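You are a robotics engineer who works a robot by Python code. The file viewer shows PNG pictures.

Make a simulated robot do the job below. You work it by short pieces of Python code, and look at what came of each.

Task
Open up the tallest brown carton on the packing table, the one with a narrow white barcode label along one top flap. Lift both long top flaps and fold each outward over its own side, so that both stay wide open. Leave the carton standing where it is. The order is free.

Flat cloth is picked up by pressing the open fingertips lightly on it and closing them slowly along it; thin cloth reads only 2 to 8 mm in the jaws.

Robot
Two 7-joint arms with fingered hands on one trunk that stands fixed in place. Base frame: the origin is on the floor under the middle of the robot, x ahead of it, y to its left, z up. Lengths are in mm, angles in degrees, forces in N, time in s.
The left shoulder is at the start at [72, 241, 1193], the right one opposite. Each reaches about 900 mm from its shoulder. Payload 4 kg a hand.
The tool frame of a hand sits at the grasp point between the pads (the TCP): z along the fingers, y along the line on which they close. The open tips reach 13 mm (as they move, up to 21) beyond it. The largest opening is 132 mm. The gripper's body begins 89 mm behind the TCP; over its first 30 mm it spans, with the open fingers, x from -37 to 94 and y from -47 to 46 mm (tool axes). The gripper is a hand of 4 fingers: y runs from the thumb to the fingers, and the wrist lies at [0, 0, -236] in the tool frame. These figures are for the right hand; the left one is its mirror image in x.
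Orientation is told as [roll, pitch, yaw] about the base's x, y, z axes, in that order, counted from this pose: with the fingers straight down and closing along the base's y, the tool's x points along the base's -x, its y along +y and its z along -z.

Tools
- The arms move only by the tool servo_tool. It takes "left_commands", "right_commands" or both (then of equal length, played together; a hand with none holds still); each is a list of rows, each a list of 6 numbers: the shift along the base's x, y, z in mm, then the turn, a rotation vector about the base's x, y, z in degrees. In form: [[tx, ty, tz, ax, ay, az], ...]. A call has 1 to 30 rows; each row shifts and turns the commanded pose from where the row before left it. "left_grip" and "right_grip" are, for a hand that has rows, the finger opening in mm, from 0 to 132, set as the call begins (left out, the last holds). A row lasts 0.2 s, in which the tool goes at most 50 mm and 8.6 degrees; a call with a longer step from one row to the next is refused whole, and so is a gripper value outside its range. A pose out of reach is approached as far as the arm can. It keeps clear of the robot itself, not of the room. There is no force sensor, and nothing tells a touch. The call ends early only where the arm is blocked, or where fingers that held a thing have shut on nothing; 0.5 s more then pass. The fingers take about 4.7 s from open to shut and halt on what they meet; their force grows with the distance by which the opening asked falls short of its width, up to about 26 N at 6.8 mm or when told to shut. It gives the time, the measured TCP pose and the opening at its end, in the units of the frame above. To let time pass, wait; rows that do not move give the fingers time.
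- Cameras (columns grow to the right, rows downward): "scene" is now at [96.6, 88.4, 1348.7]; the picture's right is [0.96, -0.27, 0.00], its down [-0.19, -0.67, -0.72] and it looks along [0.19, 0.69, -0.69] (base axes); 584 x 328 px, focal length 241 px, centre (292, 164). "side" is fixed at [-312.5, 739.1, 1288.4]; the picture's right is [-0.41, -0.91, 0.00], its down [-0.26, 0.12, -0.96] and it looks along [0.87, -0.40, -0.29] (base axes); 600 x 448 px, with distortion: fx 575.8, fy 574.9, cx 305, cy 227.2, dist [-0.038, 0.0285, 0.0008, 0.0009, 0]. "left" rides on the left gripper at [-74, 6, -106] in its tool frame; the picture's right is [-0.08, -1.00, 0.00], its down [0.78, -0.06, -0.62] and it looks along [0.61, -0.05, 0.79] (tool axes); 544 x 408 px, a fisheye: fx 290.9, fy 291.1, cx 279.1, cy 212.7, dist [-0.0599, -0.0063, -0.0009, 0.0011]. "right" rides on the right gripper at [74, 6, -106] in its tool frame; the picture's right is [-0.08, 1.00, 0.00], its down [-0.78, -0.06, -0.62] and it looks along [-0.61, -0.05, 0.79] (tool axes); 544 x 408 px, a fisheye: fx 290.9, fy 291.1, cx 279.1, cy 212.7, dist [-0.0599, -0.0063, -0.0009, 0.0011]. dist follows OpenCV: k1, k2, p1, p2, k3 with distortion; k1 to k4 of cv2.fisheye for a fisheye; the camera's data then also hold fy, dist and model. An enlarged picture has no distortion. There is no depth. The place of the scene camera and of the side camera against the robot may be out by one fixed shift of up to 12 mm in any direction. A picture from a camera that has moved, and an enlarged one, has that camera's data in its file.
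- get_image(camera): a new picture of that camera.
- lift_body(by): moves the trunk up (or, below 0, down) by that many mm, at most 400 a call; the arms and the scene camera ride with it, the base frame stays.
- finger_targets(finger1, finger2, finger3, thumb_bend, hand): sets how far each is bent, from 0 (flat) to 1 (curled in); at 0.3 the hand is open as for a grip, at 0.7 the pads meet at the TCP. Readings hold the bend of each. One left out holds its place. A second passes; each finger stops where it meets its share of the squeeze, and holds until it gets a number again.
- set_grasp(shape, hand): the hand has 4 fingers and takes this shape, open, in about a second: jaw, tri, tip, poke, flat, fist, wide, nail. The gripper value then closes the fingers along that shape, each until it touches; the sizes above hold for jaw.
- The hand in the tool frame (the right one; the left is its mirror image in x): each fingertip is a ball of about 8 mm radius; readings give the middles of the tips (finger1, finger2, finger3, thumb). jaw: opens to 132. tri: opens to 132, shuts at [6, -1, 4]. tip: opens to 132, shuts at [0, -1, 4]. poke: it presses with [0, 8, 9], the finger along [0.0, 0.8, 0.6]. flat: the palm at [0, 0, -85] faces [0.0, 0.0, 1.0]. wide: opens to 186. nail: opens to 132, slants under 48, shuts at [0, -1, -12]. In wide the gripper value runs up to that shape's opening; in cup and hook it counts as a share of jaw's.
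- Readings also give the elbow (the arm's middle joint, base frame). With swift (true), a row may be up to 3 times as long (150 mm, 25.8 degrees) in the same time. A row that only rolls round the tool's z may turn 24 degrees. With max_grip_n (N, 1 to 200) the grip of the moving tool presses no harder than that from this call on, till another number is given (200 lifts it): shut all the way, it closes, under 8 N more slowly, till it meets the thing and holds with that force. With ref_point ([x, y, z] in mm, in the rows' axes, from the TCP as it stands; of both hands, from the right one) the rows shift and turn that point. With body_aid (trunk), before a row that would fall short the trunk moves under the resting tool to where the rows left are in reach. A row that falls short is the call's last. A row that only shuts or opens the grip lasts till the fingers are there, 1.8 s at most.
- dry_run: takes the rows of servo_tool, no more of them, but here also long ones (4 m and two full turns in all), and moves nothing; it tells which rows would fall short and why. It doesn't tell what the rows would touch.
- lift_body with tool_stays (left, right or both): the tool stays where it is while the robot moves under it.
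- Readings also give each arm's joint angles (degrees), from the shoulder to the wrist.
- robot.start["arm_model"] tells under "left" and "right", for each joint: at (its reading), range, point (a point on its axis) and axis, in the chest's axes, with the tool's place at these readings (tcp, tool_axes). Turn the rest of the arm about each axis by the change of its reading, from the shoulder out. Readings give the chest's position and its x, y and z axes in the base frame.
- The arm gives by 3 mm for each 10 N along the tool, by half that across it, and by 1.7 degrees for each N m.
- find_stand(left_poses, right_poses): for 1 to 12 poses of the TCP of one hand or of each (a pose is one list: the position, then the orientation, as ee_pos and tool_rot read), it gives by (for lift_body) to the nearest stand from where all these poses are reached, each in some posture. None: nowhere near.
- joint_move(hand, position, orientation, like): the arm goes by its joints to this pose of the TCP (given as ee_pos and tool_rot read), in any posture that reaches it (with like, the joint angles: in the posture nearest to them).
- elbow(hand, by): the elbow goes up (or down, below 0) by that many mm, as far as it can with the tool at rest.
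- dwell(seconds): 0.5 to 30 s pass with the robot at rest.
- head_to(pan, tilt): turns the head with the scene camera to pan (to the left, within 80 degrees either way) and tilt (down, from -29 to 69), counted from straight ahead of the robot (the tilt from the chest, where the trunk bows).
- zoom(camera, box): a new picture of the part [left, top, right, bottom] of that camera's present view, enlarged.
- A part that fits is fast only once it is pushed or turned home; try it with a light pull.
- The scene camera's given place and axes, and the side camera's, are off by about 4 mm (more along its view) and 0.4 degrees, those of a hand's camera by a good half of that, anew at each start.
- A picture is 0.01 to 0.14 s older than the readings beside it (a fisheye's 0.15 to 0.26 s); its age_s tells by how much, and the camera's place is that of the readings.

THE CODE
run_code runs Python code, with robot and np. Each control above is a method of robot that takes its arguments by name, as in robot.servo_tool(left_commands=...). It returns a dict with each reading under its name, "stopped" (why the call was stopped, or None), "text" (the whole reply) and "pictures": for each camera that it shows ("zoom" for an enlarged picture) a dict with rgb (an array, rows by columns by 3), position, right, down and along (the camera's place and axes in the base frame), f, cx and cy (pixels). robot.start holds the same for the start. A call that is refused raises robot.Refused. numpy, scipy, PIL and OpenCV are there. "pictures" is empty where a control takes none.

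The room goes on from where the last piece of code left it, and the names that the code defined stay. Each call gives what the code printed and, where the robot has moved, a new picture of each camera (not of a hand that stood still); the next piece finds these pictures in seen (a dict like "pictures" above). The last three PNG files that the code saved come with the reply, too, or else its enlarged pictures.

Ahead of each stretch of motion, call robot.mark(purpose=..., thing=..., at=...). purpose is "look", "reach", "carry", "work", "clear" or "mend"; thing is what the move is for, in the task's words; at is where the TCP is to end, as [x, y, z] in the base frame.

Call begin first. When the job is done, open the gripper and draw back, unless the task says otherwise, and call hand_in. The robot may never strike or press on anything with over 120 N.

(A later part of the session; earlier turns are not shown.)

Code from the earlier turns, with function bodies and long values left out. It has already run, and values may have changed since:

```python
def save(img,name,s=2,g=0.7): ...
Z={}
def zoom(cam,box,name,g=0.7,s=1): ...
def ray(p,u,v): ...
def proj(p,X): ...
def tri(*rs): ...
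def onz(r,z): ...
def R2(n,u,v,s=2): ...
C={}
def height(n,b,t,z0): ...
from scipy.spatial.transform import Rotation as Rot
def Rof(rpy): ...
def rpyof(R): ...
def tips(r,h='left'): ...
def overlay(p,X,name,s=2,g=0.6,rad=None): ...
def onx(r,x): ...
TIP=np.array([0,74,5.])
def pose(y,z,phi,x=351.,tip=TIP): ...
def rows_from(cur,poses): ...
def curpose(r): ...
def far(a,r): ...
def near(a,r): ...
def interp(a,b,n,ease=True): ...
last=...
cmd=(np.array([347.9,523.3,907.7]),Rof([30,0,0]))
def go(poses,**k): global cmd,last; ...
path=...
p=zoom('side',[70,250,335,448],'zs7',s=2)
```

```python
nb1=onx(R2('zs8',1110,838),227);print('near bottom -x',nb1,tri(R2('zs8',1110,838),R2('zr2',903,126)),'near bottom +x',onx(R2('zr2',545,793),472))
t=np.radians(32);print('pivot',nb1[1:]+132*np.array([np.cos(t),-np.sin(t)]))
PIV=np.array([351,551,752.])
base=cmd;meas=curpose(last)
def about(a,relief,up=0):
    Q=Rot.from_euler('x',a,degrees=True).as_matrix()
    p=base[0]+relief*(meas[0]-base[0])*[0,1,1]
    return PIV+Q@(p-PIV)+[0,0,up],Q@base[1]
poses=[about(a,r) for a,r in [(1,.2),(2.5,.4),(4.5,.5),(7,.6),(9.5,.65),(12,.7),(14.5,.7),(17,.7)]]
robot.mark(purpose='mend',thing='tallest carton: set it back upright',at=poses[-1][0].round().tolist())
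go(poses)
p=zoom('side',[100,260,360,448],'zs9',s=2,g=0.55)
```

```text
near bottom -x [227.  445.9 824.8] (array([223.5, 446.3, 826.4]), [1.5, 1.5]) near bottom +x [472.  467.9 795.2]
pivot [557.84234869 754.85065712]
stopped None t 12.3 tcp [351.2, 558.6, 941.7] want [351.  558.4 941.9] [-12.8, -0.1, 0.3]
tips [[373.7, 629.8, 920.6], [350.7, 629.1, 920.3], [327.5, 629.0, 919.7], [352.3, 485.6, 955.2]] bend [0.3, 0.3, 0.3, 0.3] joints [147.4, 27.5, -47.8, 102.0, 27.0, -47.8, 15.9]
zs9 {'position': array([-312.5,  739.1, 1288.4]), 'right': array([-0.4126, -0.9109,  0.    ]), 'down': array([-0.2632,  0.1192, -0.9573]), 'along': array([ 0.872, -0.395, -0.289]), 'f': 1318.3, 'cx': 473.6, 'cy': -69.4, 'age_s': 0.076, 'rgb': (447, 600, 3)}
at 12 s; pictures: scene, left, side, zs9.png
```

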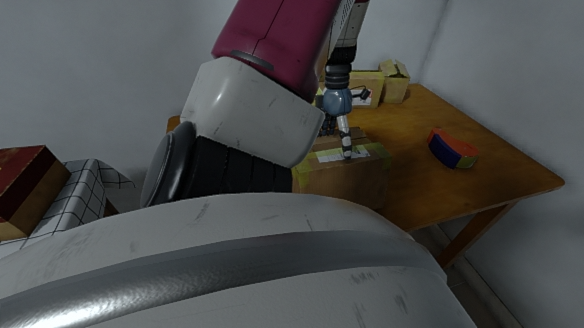

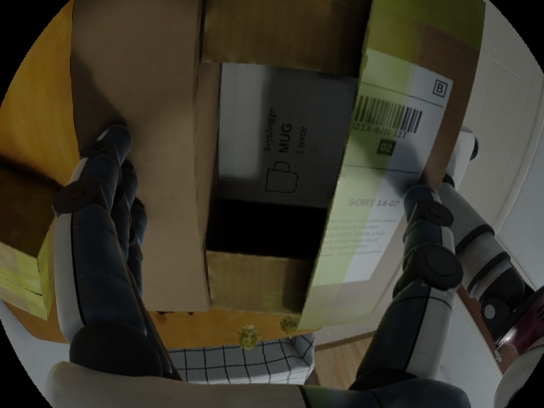

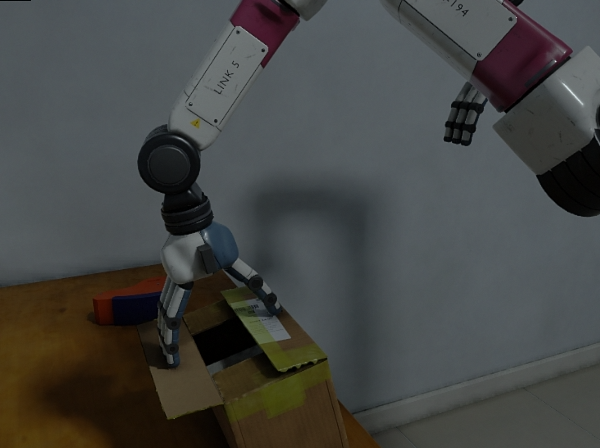

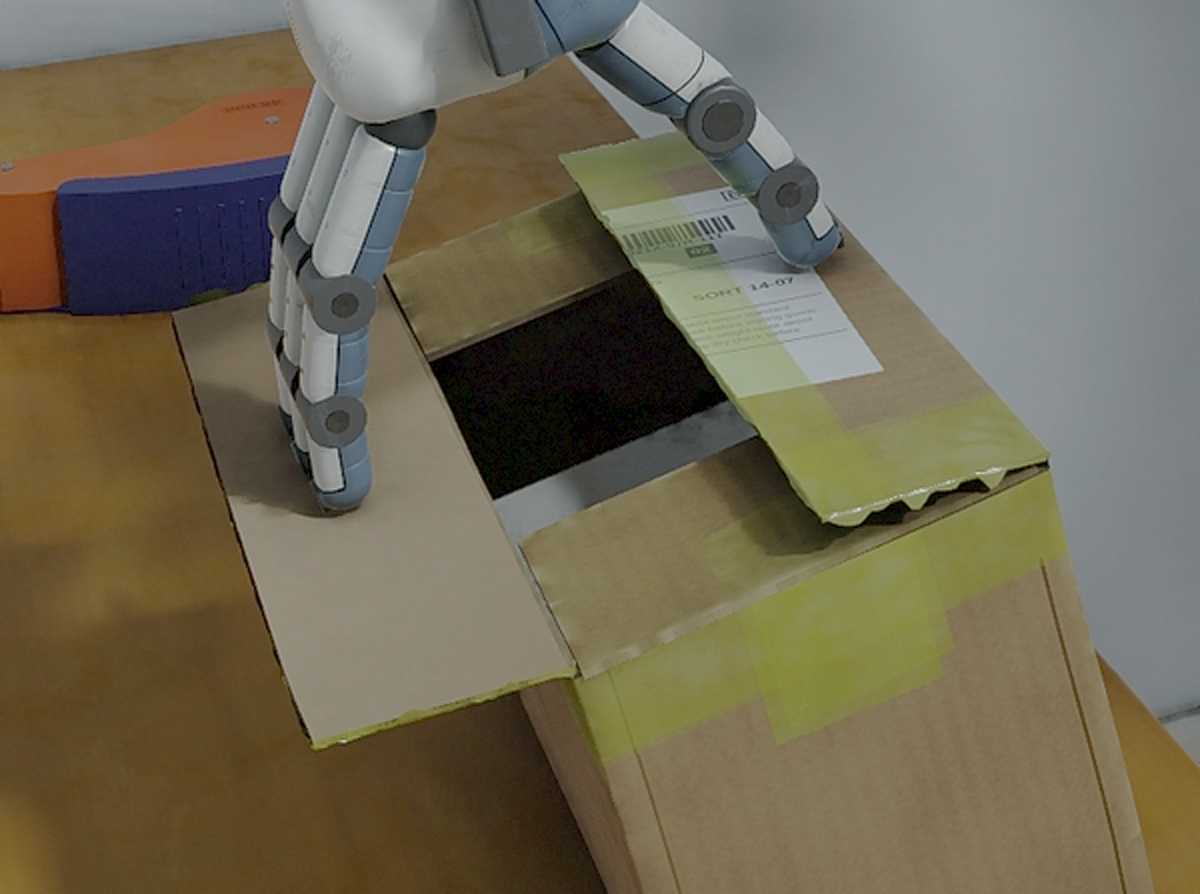

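```python
print(onx(R2('zs9',577,672),228),onx(R2('zs9',1048,458),228),onx(R2('zs9',313,745),228))
poses=[about(a,.7,u) for a,u in [(19,0),(21.5,0),(24,0),(26,0.5),(28,1),(30,2),(31,4)]]
p,R=poses[-1];tp=p+R@TIP;print(tp)
poses+=[pose(tp[1]-dy,tp[2]+dz,2) for dy,dz in [(3,8),(10,18),(20,30),(34,42),(50,50)]]
robot.mark(purpose='mend',thing='tallest carton: set it back upright',at=poses[-1][0].round().tolist())
go(poses)
p=zoom('side',[130,250,395,448],'zs10',s=2,g=0.55)
p=zoom('right',[400,0,544,200],'zr3',s=2,g=0.55)
```

```text
[228.  592.4 917. ] [228.  465.8 945.3] [228.  655.9 915.1]
[351.         586.32359361 938.32157534]
stopped None t 15.1 tcp [351.1, 462.4, 991.4] want [351.  462.2 990.7] [1.8, -0.1, -0.1]
tips [[374.0, 536.5, 988.9], [350.4, 537.9, 988.6], [328.5, 536.5, 987.5], [351.0, 386.3, 986.0]] bend [0.3, 0.3, 0.3, 0.31] joints [155.3, 2.9, -42.5, 126.6, 32.1, -31.7, 22.9]
zs10 {'position': array([-312.5,  739.1, 1288.4]), 'right': array([-0.4126, -0.9109,  0.    ]), 'down': array([-0.2632,  0.1192, -0.9573]), 'along': array([ 0.872, -0.395, -0.289]), 'f': 1287.0, 'cx': 396.1, 'cy': -51.1, 'age_s': 0.038, 'rgb': (447, 600, 3)}
zr3 {'position': array([ 384.9,   37.5, 1258.4]), 'right': array([0.0792, 0.9969, 0.0011]), 'down': array([ 0.7848, -0.063 ,  0.6166]), 'along': array([ 0.6147, -0.048 , -0.7873]), 'f': 259.4, 'cx': -12.3, 'cy': 555.9, 'age_s': 0.233, 'rgb': (544, 544, 3)}
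at 15 s; pictures: scene, left, side, zs10.png, zr3.png
```

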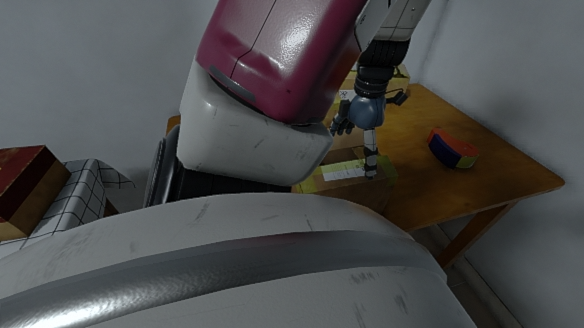

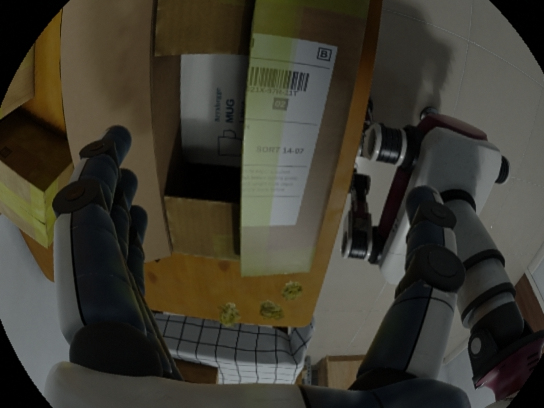

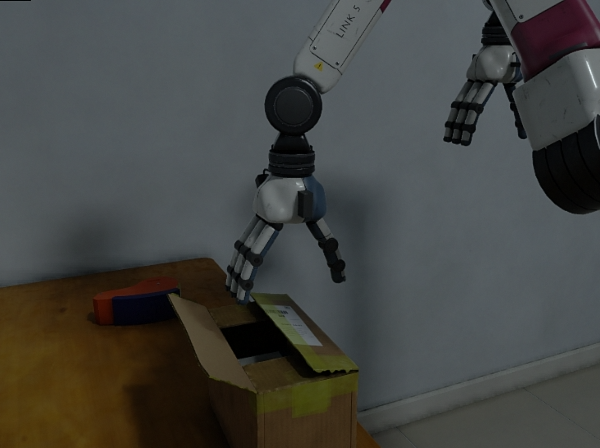

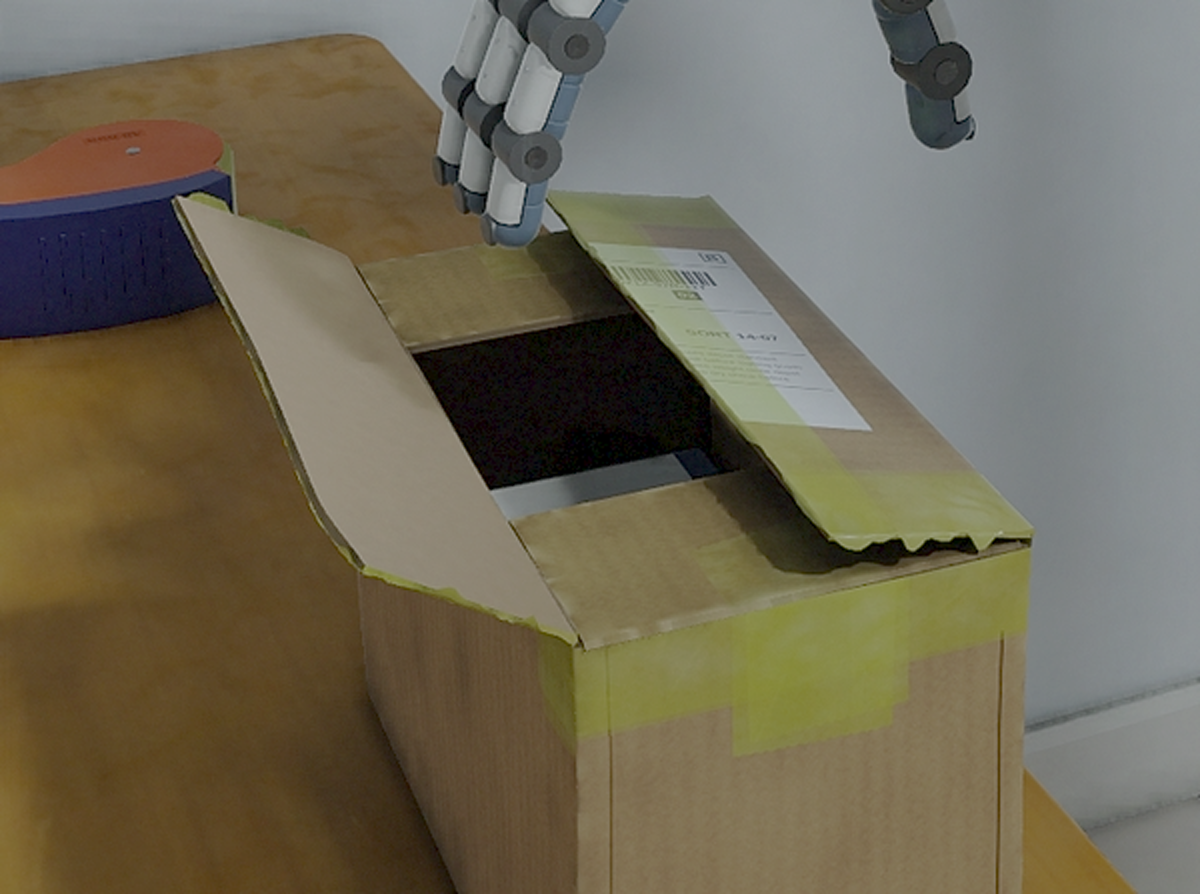

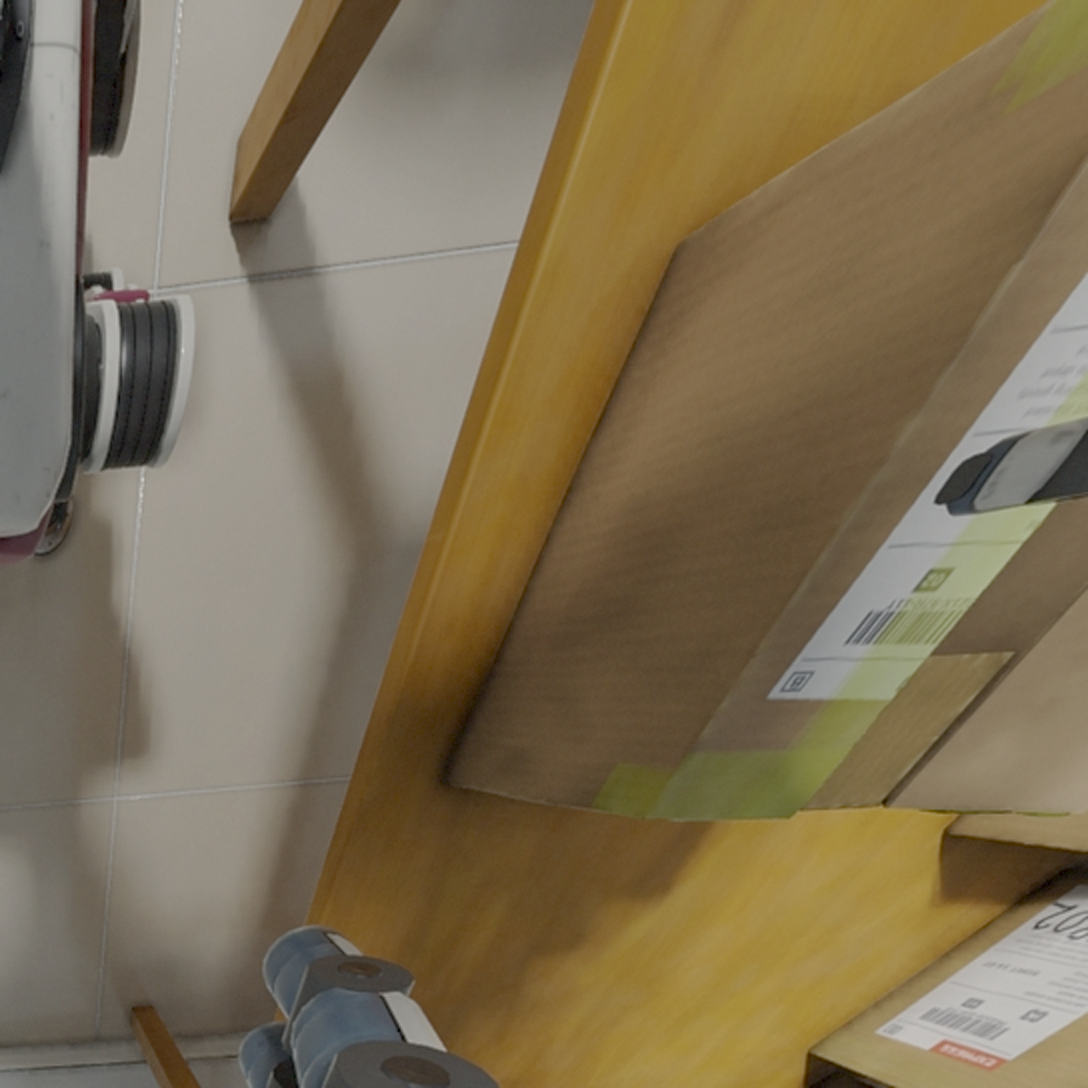

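```python
for n,(u,v) in dict(farh_mx=(575,641),nearh_mx=(1032,533),nearh_px=(710,196)).items(): print(n,onz(R2('zs10',u,v),923))
for n,(u,v) in dict(farh_mx=(408,717),nearh_mx=(984,572),nearh_px=(650,162)).items(): print('start',n,onz(R2('zs1',u,v),923))
print('far tip',onx(R2('zs10',362,570),228),onx(R2('zs10',575,641),228))
print('bottom now',onz(R2('zr3',445,783),753),onz(R2('zr3',680,245),753),'start',onz(R2('zr1',548,782),753),onz(R2('zr1',822,245),753))
print('table edge',onz(R2('zr3',628,0),753),onz(R2('zr3',420,620),753))
key=[(470,985,4),(410,960,7),(400,900,10),(400,830,10),(412,805,10),(496,805,10),(480,830,10),(480,950,0),(530,985,-20),(590,955,-38)]
for k in key:
    p,R=pose(*k);print(np.round(k),'tcp',p.round(),'thumb',(p+R@[0,-76,4]).round(),'wrist',(p+R@[0,0,-236]).round())
print(robot.dry_run(left_commands=rows_from(cmd,[pose(*k) for k in key]))['text'])
print(last['right_ee_pos'],last['left_elbow'],last['right_elbow'])
```

```text
farh_mx [224.4 555.7 923. ]
nearh_mx [222.2 425.7 923. ]
nearh_px [468.4 417.4 923. ]
start farh_mx [226.2 634.  923. ]
start nearh_mx [227.4 502.2 923. ]
start nearh_px [474.4 502.5 923. ]
far tip [228.  608.  954.4] [228.  554.5 920.6]
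bottom now [466.1 421.5 753. ] [221.  430.2 753. ] start [472.2 505.5 753. ] [226.8 505.3 753. ]
table edge [152.9 359.1 753. ] [362.3 356.8 753. ]
[470 985   4] tcp [351. 396. 985.] thumb [351. 320. 976.] wrist [ 351.  379. 1220.]
[410 960   7] tcp [351. 336. 956.] thumb [351. 261. 943.] wrist [ 351.  307. 1190.]
[400 900  10] tcp [351. 326. 892.] thumb [351. 252. 875.] wrist [ 351.  285. 1124.]
[400 830  10] tcp [351. 326. 822.] thumb [351. 252. 805.] wrist [ 351.  285. 1054.]
[412 805  10] tcp [351. 338. 797.] thumb [351. 264. 780.] wrist [ 351.  297. 1029.]
[496 805  10] tcp [351. 422. 797.] thumb [351. 348. 780.] wrist [ 351.  381. 1029.]
[480 830  10] tcp [351. 406. 822.] thumb [351. 332. 805.] wrist [ 351.  365. 1054.]
[480 950   0] tcp [351. 406. 955.] thumb [351. 330. 951.] wrist [ 351.  406. 1191.]
[530 985 -20] tcp [ 351.  462. 1015.] thumb [ 351.  389. 1037.] wrist [ 351.  543. 1237.]
[590 955 -38] tcp [ 351.  535. 1004.] thumb [ 351.  472. 1048.] wrist [ 351.  680. 1190.]
every row is in reach
left fingertips at the last pose, as now bent (base frame): [[375.0, 590.0, 955.0], [352.0, 590.0, 955.0], [329.0, 589.0, 954.0], [351.0, 473.0, 1049.0]]
[458.7, 32.1, 1154.8] [261.2, 278.6, 1476.7] [262.5, -205.8, 1478.0]
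at 15 s; pictures: scene, side
```

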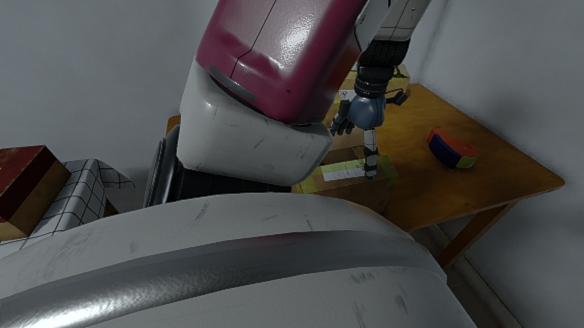

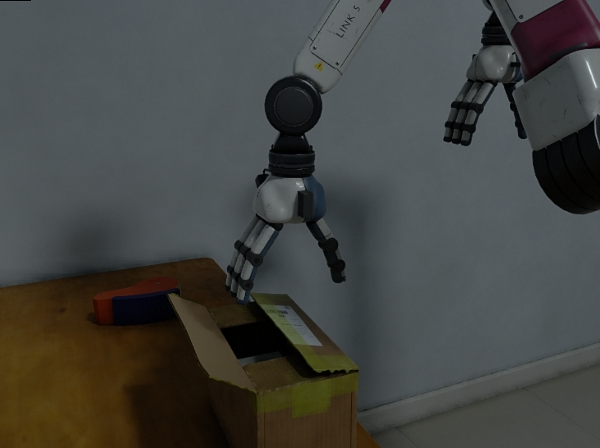

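```python
path=[(515,988,3),(482,984,4),(448,976,5),(418,960,7),(400,933,8),(394,900,9),(394,867,10),(397,840,10),(403,822,10),(411,813,10)]
path+=[(y,812,10) for y in (417,424,433,443,453,463,473,482,490,495)]
poses=[pose(*k,x=349) for k in path]
robot.mark(purpose='mend',thing='tallest carton: slide it back to its place',at=poses[-1][0].round().tolist())
go(poses)
p=zoom('side',[70,250,335,448],'zs11',s=2)
overlay(p,np.array([C['farhinge_-x'],C['nearhinge_-x'],[473.8,503.9,923.7],[473.7,636.5,924]]),'zs11.png')
p=zoom('right',[400,0,544,200],'zr4',s=2,g=0.55)
```

```text
stopped None t 19.6 tcp [350.1, 419.3, 803.7] want [349.  421.3 804.1] [10.0, -0.1, 0.1]
tips [[372.8, 493.1, 811.8], [350.3, 492.8, 811.0], [327.5, 493.4, 811.8], [350.3, 344.8, 787.5]] bend [0.29, 0.3, 0.3, 0.31] joints [130.7, 20.3, -16.1, 127.7, 39.3, 11.5, 25.5]
zs11 {'position': array([-312.5,  739.1, 1288.4]), 'right': array([-0.4126, -0.9109,  0.    ]), 'down': array([-0.2632,  0.1192, -0.9573]), 'along': array([ 0.872, -0.395, -0.289]), 'f': 1284.3, 'cx': 531.1, 'cy': -51.0, 'age_s': 0.086, 'rgb': (447, 600, 3)}
zr4 {'position': array([ 384.9,   37. , 1258.5]), 'right': array([0.0792, 0.9969, 0.0018]), 'down': array([ 0.7847, -0.0635,  0.6167]), 'along': array([ 0.6149, -0.0474, -0.7872]), 'f': 259.4, 'cx': -12.3, 'cy': 555.9, 'age_s': 0.215, 'rgb': (544, 544, 3)}
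at 20 s; pictures: scene, left, side, zs11.png, zr4.png
```

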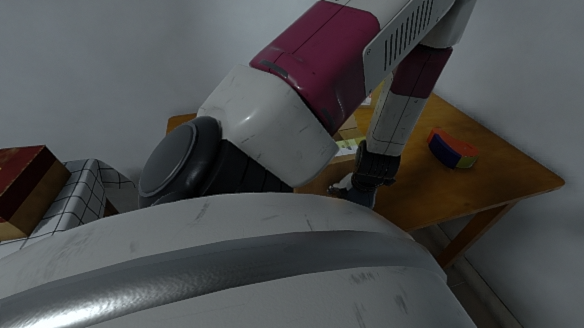

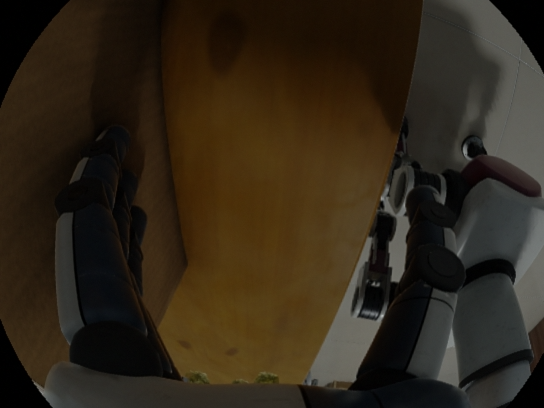

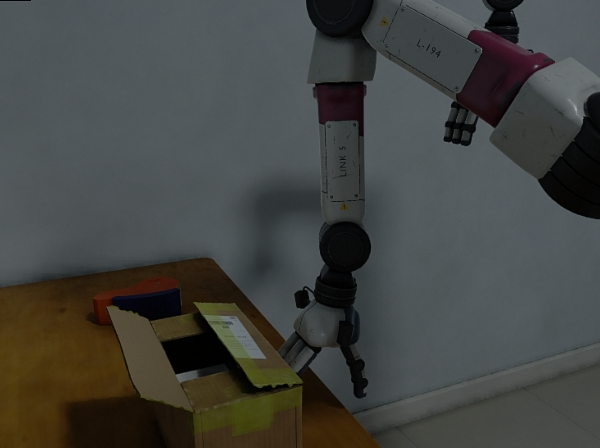

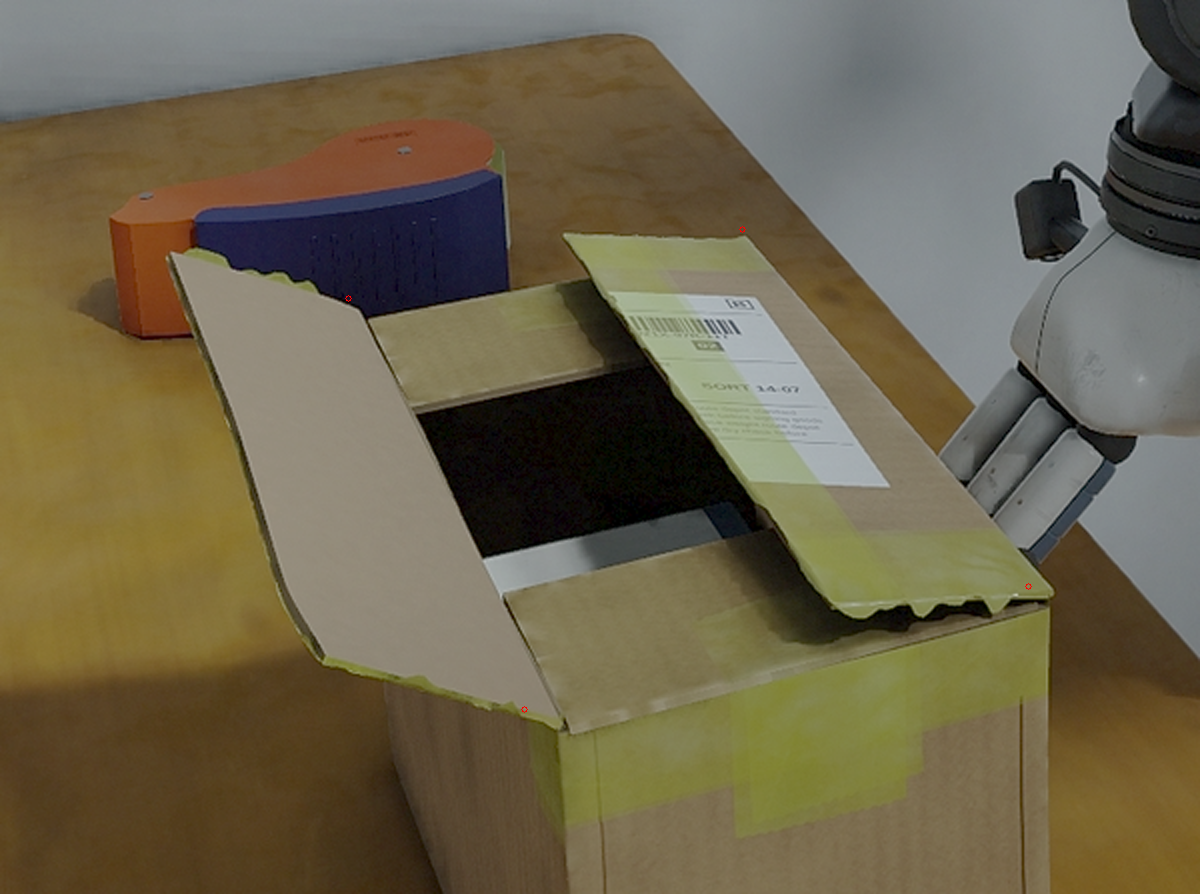

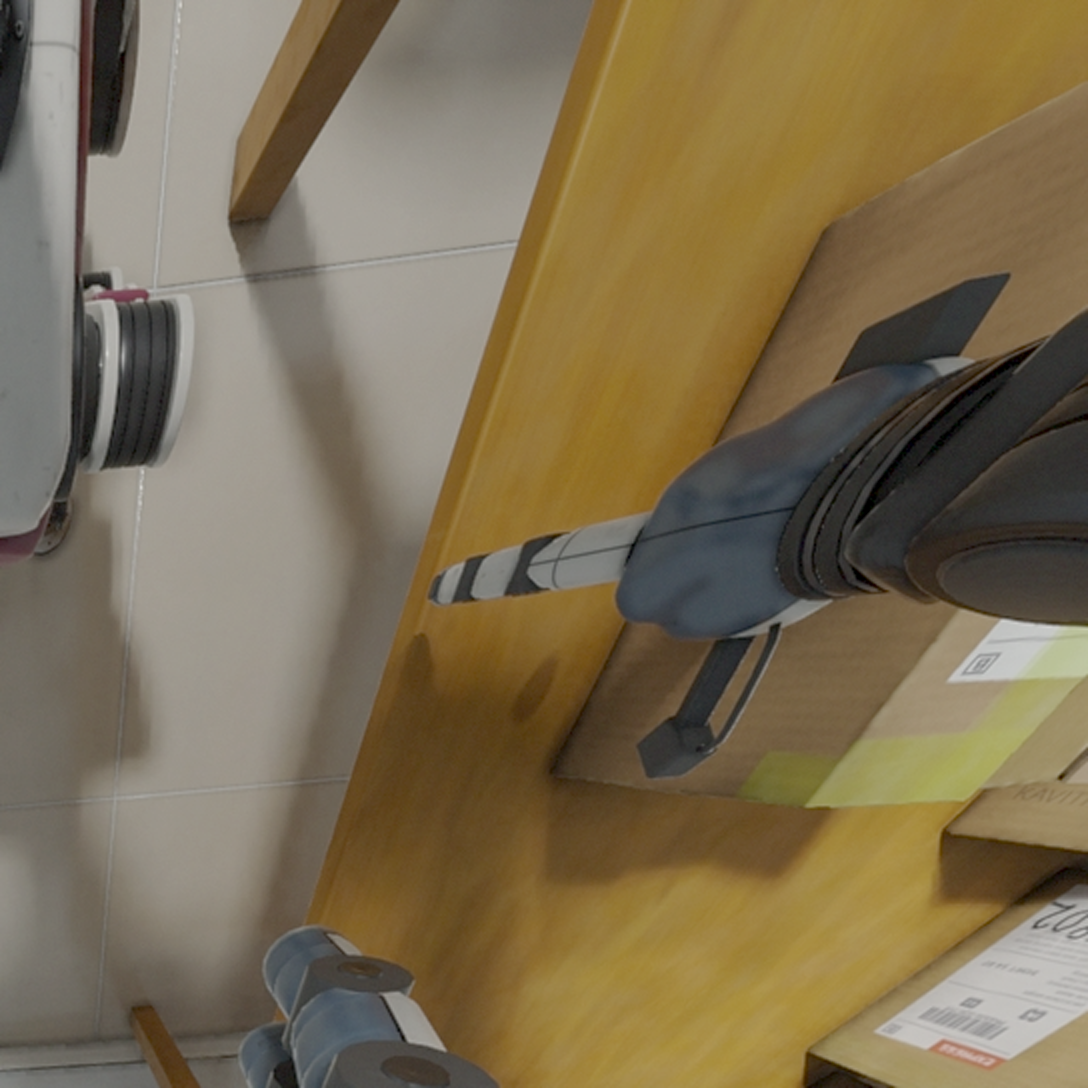

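```python
a=onz(R2('zs11',1053,595),923);b=onz(R2('zs11',746,236),923);print('near hinge',a,b)
print('near tip',onx(R2('zs11',830,604),a[0]),onx(R2('zs11',564,234),b[0]))
print('short flap edges',onz(R2('zs11',505,594),920),onz(R2('zs11',415,410),920))
print('far flap',onx(R2('zs11',323,660),a[0]-2),onx(R2('zs11',560,725),a[0]-2))
print('mug box top, MUG text',tri(ray(Z['l2'],274,118),ray(seen['left'],274,118)) if 0 else '', 'upper bound from side ray',onx(R2('zs11',733,503),420),onx(R2('zs11',733,503),460))
XC=float((a[0]+b[0])/2);YN=float((a[1]+b[1])/2+1.7+1.5);print(XC,YN)
```

```text
near hinge [221.6 499.8 923. ] [469.6 503.8 923. ]
near tip [221.6 560.5 936.1] [469.6 566.3 935.3]
short flap edges [285.5 628.2 920. ] [396.6 630.3 920. ]
far flap [219.6 682.3 954.3] [219.6 629.7 922.3]
mug box top, MUG text  upper bound from side ray [420.  526.7 851.7] [460.  515.1 827.8]
345.6 505.0
at 20 s; pictures: none, as the robot has not moved
```

```python
path=[(485,820,9),(473,848,6),(468,882,1),(470,916,-5),(482,947,-11),(506,967,-18),(536,972,-25),(564,967,-32),(585,955,-39),(592,939,-45),(587,924,-48),(577,916,-48),(569,914,-48),(563,914,-48)]
poses=[pose(*k,x=349-4*min(1,i/6)) for i,k in enumerate(path)]
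rows=rows_from(cmd,poses);print(np.linalg.norm(np.array(rows)[:,:3],axis=1).round())
d=robot.dry_run(left_commands=rows)['text'];print(d)
if d.startswith('every row'):
    robot.mark(purpose='reach',thing='near long top flap of the tallest carton',at=poses[-1][0].round().tolist())
    go(poses)
    p=zoom('side',[70,250,335,448],'zs12',s=2)
print('far flap when tip at 107 deg',onx(R2('zs6',375,520),228),onx(R2('zs6',541,712),228))
```

```text
[14. 34. 41. 42. 41. 39. 36. 33. 27. 16. 13. 13.  8.  6.]
every row is in reach
left fingertips at the last pose, as now bent (base frame): [[369.0, 563.0, 914.0], [346.0, 562.0, 914.0], [323.0, 563.0, 914.0], [345.0, 464.0, 1027.0]]
stopped None t 22.9 tcp [345.4, 517.0, 972.1] want [345.  517.2 972.3] [-47.9, -0.2, -0.3]
tips [[368.6, 562.9, 914.0], [345.4, 562.9, 913.3], [323.3, 563.4, 913.5], [344.9, 463.7, 1026.6]] bend [0.3, 0.3, 0.3, 0.31] joints [147.6, 45.9, -42.0, 84.1, 22.0, -83.2, 19.7]
zs12 {'position': array([-312.5,  739.1, 1288.4]), 'right': array([-0.4126, -0.9109,  0.    ]), 'down': array([-0.2632,  0.1192, -0.9573]), 'along': array([ 0.872, -0.395, -0.289]), 'f': 1284.3, 'cx': 531.1, 'cy': -51.0, 'age_s': 0.063, 'rgb': (447, 600, 3)}
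far flap when tip at 107 deg [228.  667.1 982. ] [228.  632.3 921.4]
at 23 s; pictures: scene, left, side, zs12.png
```

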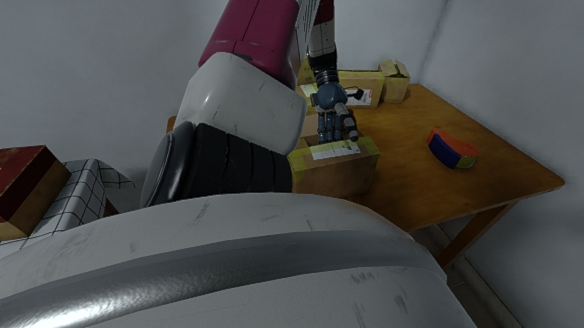

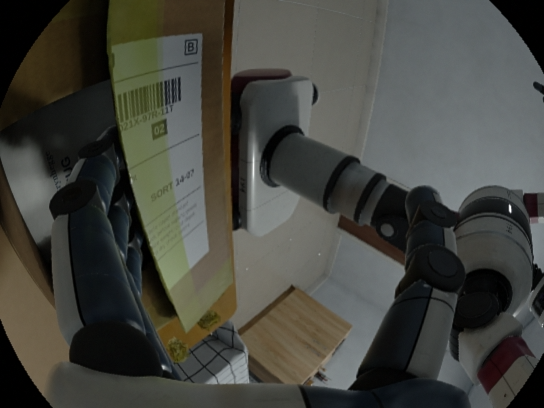

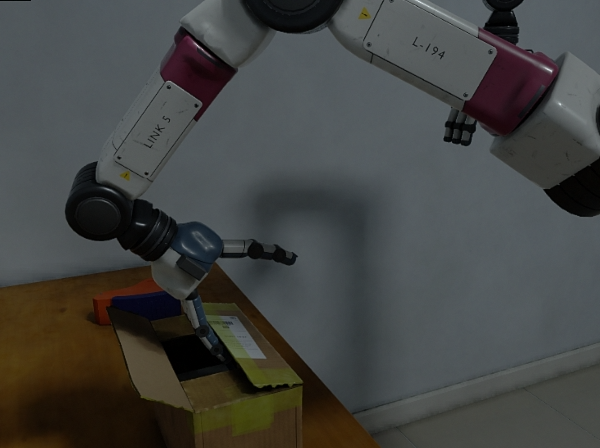

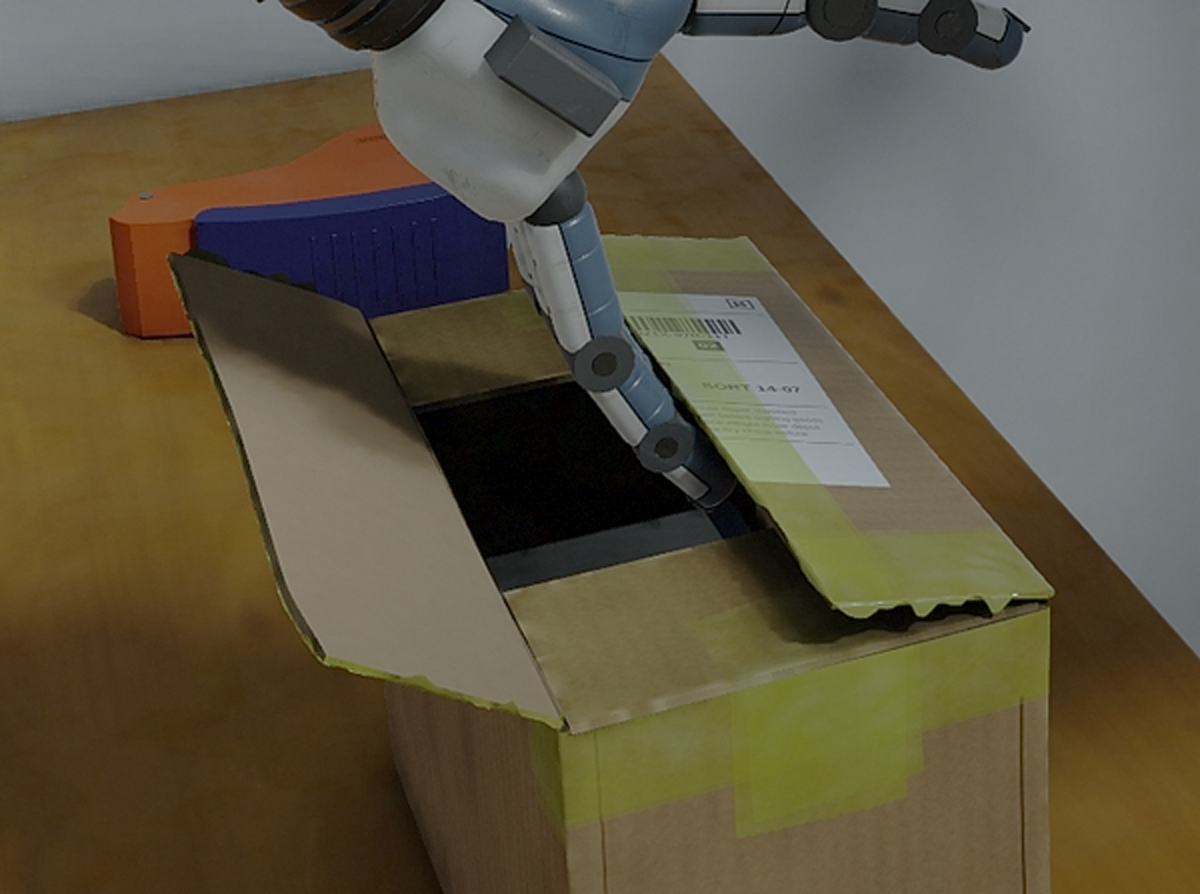

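```python
HN=np.array([505.,919])
path=[(*near(a,r),f) for a,r,f in [(-2,55.5,-48),(5,54,-48),(14,52.5,-48),(25,51,-47),(37,50,-45),(49,50,-42),(61,50,-38),(73,49.5,-33),(85,49,-28),(97,48,-23),(108,47.5,-18),(117,47,-14)]]
poses=[pose(*k,x=345) for k in path]
robot.mark(purpose='work',thing='near long top flap of the tallest carton',at=poses[-1][0].round().tolist())
go(poses)
p=zoom('side',[95,250,360,448],'zs13',s=2)
overlay(p,np.array([a,b]),'zs13.png')
```

```text
stopped None t 25.8 tcp [345.6, 413.0, 983.2] want [345.  413.1 983.6] [-14.0, -0.2, -0.1]
tips [[368.6, 483.6, 960.6], [345.4, 483.9, 960.0], [323.3, 484.0, 960.4], [345.4, 338.3, 998.7]] bend [0.3, 0.3, 0.3, 0.31] joints [158.7, 11.7, -39.8, 125.8, 30.1, -40.0, 23.2]
zs13 {'position': array([-312.5,  739.1, 1288.4]), 'right': array([-0.4126, -0.9109,  0.    ]), 'down': array([-0.2632,  0.1192, -0.9573]), 'along': array([ 0.872, -0.395, -0.289]), 'f': 1285.4, 'cx': 475.0, 'cy': -51.0, 'age_s': 0.04, 'rgb': (447, 600, 3)}
at 26 s; pictures: scene, left, side, zs13.png
```

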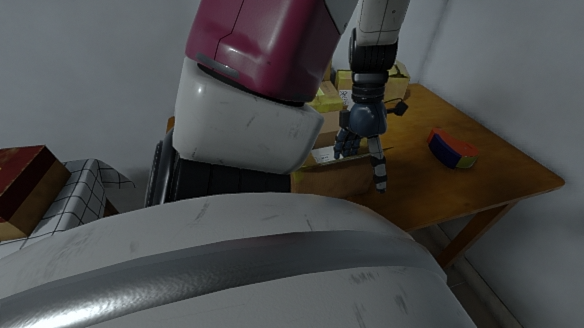

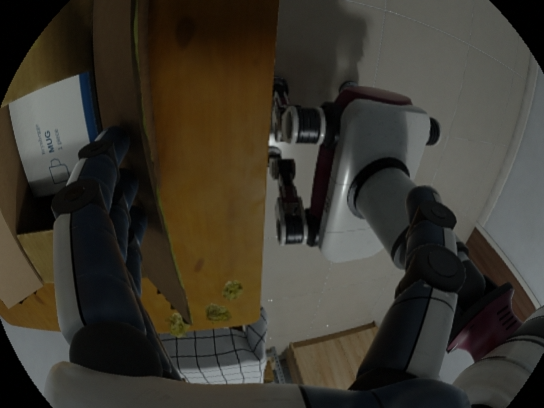

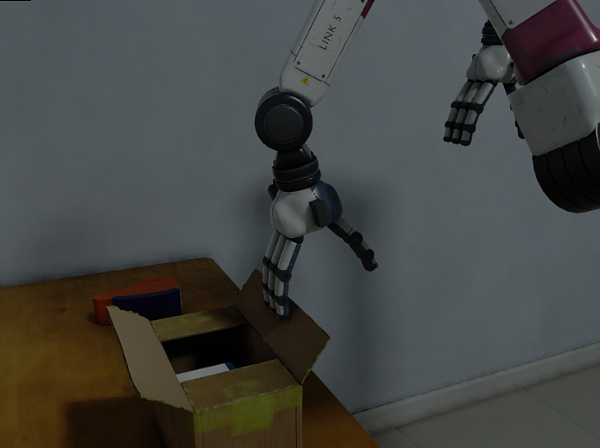

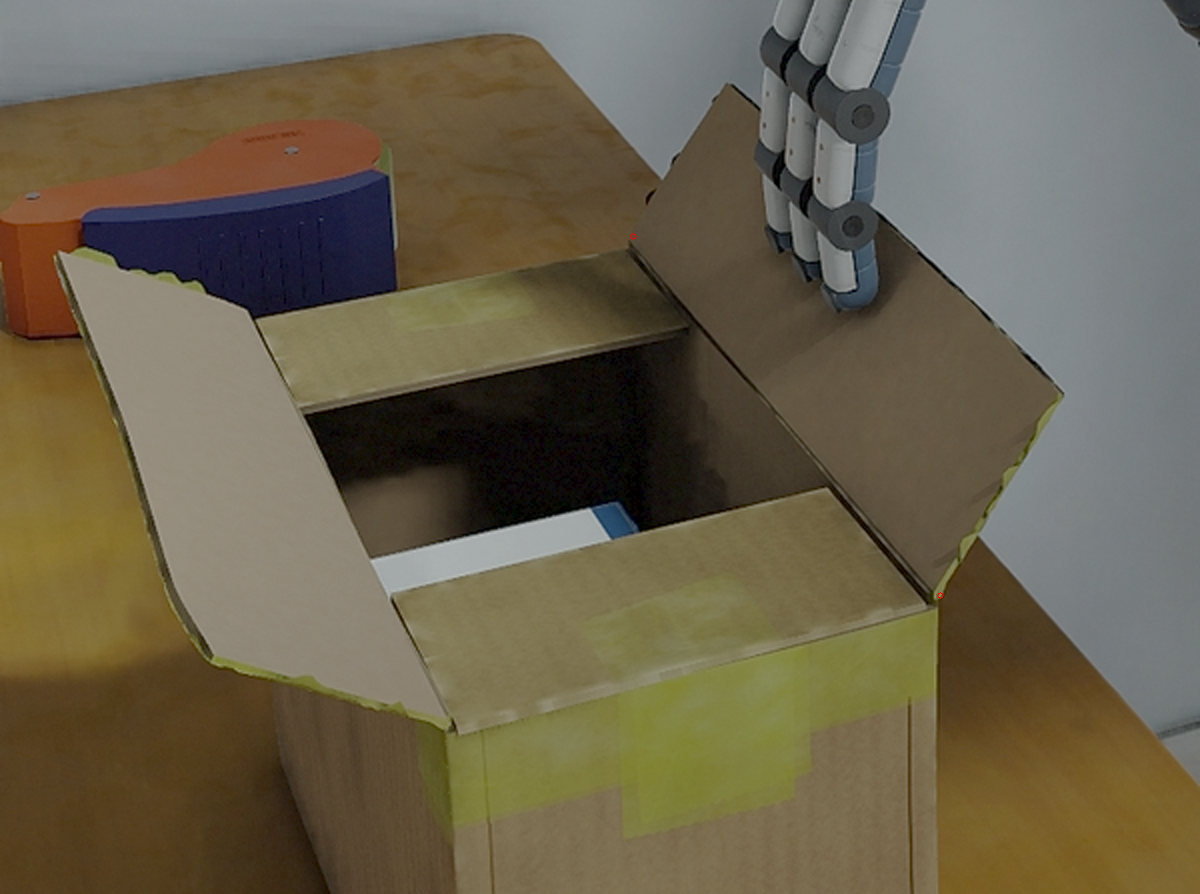

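```python
h=onx(R2('zs13',934,599),221.6);t=onx(R2('zs13',1062,396),221.6);ang=np.degrees(np.arctan2(t[2]-h[2],t[1]-h[1]));print(h,t,ang)
path=[(*near(a_,r),f) for a_,r,f in [(125,46.5,-11),(134,46,-7),(142,45.5,-4),(148,45,-2),(152,45,0),(152,45,0)]]
poses=[pose(*k,x=345) for k in path]
robot.mark(purpose='work',thing='near long top flap of the tallest carton',at=poses[-1][0].round().tolist())
go(poses)
p=zoom('side',[95,250,360,448],'zs14',s=2)
overlay(p,np.array([a,b]),'zs14.png')
```

```text
[221.6 501.7 922.5] [221.6 465.3 972.8] 125.89168203543981
stopped None t 27.4 tcp [344.8, 390.7, 946.2] want [345.  391.3 945.1] [0.0, -0.1, -0.3]
tips [[368.0, 464.6, 941.3], [344.8, 465.1, 940.8], [322.7, 465.2, 941.3], [344.4, 314.5, 943.2]] bend [0.3, 0.3, 0.3, 0.31] joints [154.3, 4.5, -30.2, 135.0, 36.7, -19.6, 26.3]
zs14 {'position': array([-312.5,  739.1, 1288.4]), 'right': array([-0.4126, -0.9109,  0.    ]), 'down': array([-0.2632,  0.1192, -0.9573]), 'along': array([ 0.872, -0.395, -0.289]), 'f': 1285.4, 'cx': 475.0, 'cy': -51.0, 'age_s': 0.045, 'rgb': (447, 600, 3)}
at 27 s; pictures: scene, left, side, zs14.png
```

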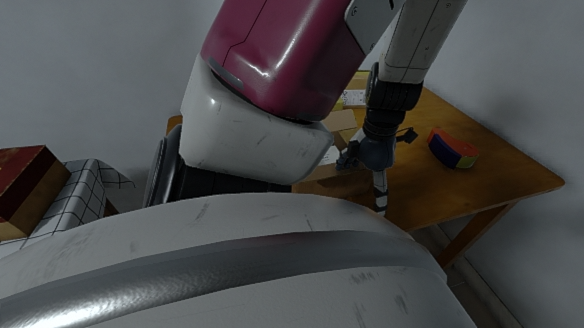

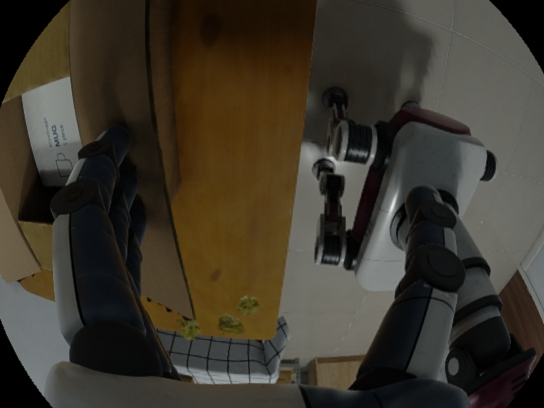

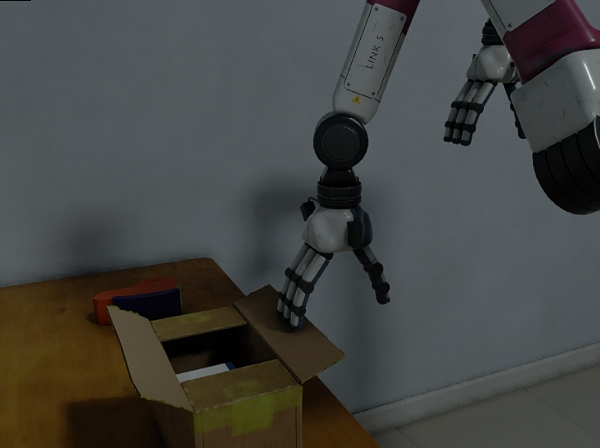

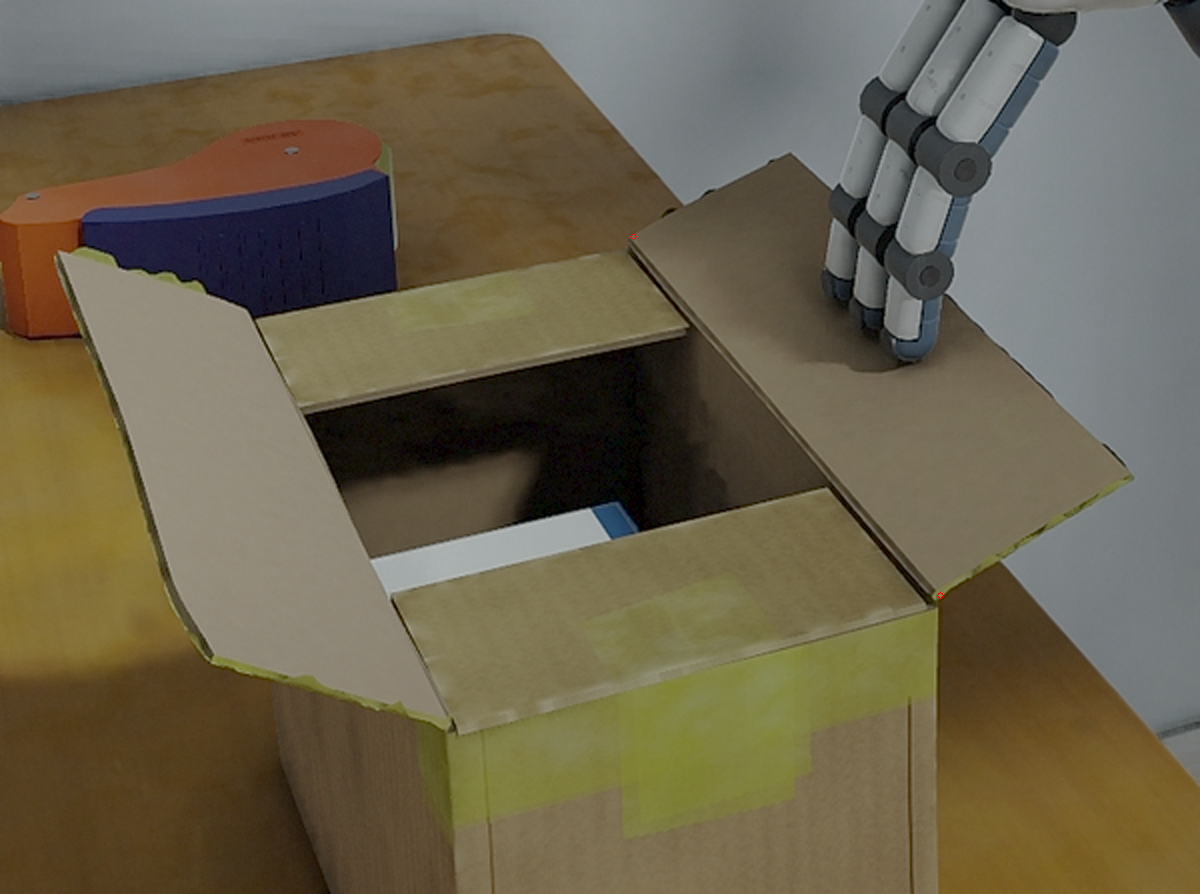

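```python
h=onx(R2('zs14',934,597),221.6);t=onx(R2('zs14',1132,477),221.6);ang=np.degrees(np.arctan2(t[2]-h[2],t[1]-h[1]));print(h,t,ang)
extra=float(np.clip(165-ang,0,6))
if extra>3:
    poses=[pose(*near(152+extra*s,45),0,x=345) for s in (.5,1)]
    robot.mark(purpose='work',thing='near long top flap of the tallest carton',at=poses[-1][0].round().tolist())
    go(poses)
path=[(*near(145,45),0),(*near(132,47),0),(482,968,0),(490,992,0),(497,1027,0),(504,1064,0),(510,1092,0),(512,1105,0)]
poses=[pose(*k,x=345) for k in path]
robot.mark(purpose='clear',thing='tallest carton',at=poses[-1][0].round().tolist())
go(poses)
p=zoom('side',[95,250,360,448],'zs15',s=2)
overlay(p,np.array([a,b]),'zs15.png')
```

```text
[221.6 501.7 923.1] [221.6 444.2 944.4] 159.6736178698867
stopped None t 28.1 tcp [345.2, 388.1, 941.1] want [345.  389.5 941.3] [0.0, -0.1, -0.2]
tips [[368.3, 462.0, 936.2], [345.1, 462.5, 935.7], [323.0, 462.6, 936.2], [344.9, 311.9, 938.1]] bend [0.3, 0.3, 0.3, 0.31] joints [153.8, 4.8, -29.7, 134.9, 37.0, -18.9, 26.4]
stopped None t 30.1 tcp [345.0, 437.6, 1111.4] want [ 345.  438. 1110.] [-0.1, -0.2, -0.2]
tips [[368.1, 511.5, 1106.5], [344.9, 512.0, 1105.9], [322.8, 512.1, 1106.3], [344.7, 361.4, 1108.5]] bend [0.3, 0.3, 0.3, 0.31] joints [167.7, -8.5, -47.0, 122.8, 23.3, -53.4, 30.7]
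zs15 {'position': array([-312.5,  739.1, 1288.4]), 'right': array([-0.4126, -0.9109,  0.    ]), 'down': array([-0.2632,  0.1192, -0.9573]), 'along': array([ 0.872, -0.395, -0.289]), 'f': 1285.4, 'cx': 475.0, 'cy': -51.0, 'age_s': 0.087, 'rgb': (447, 600, 3)}
at 30 s; pictures: scene, left, side, zs15.png
```

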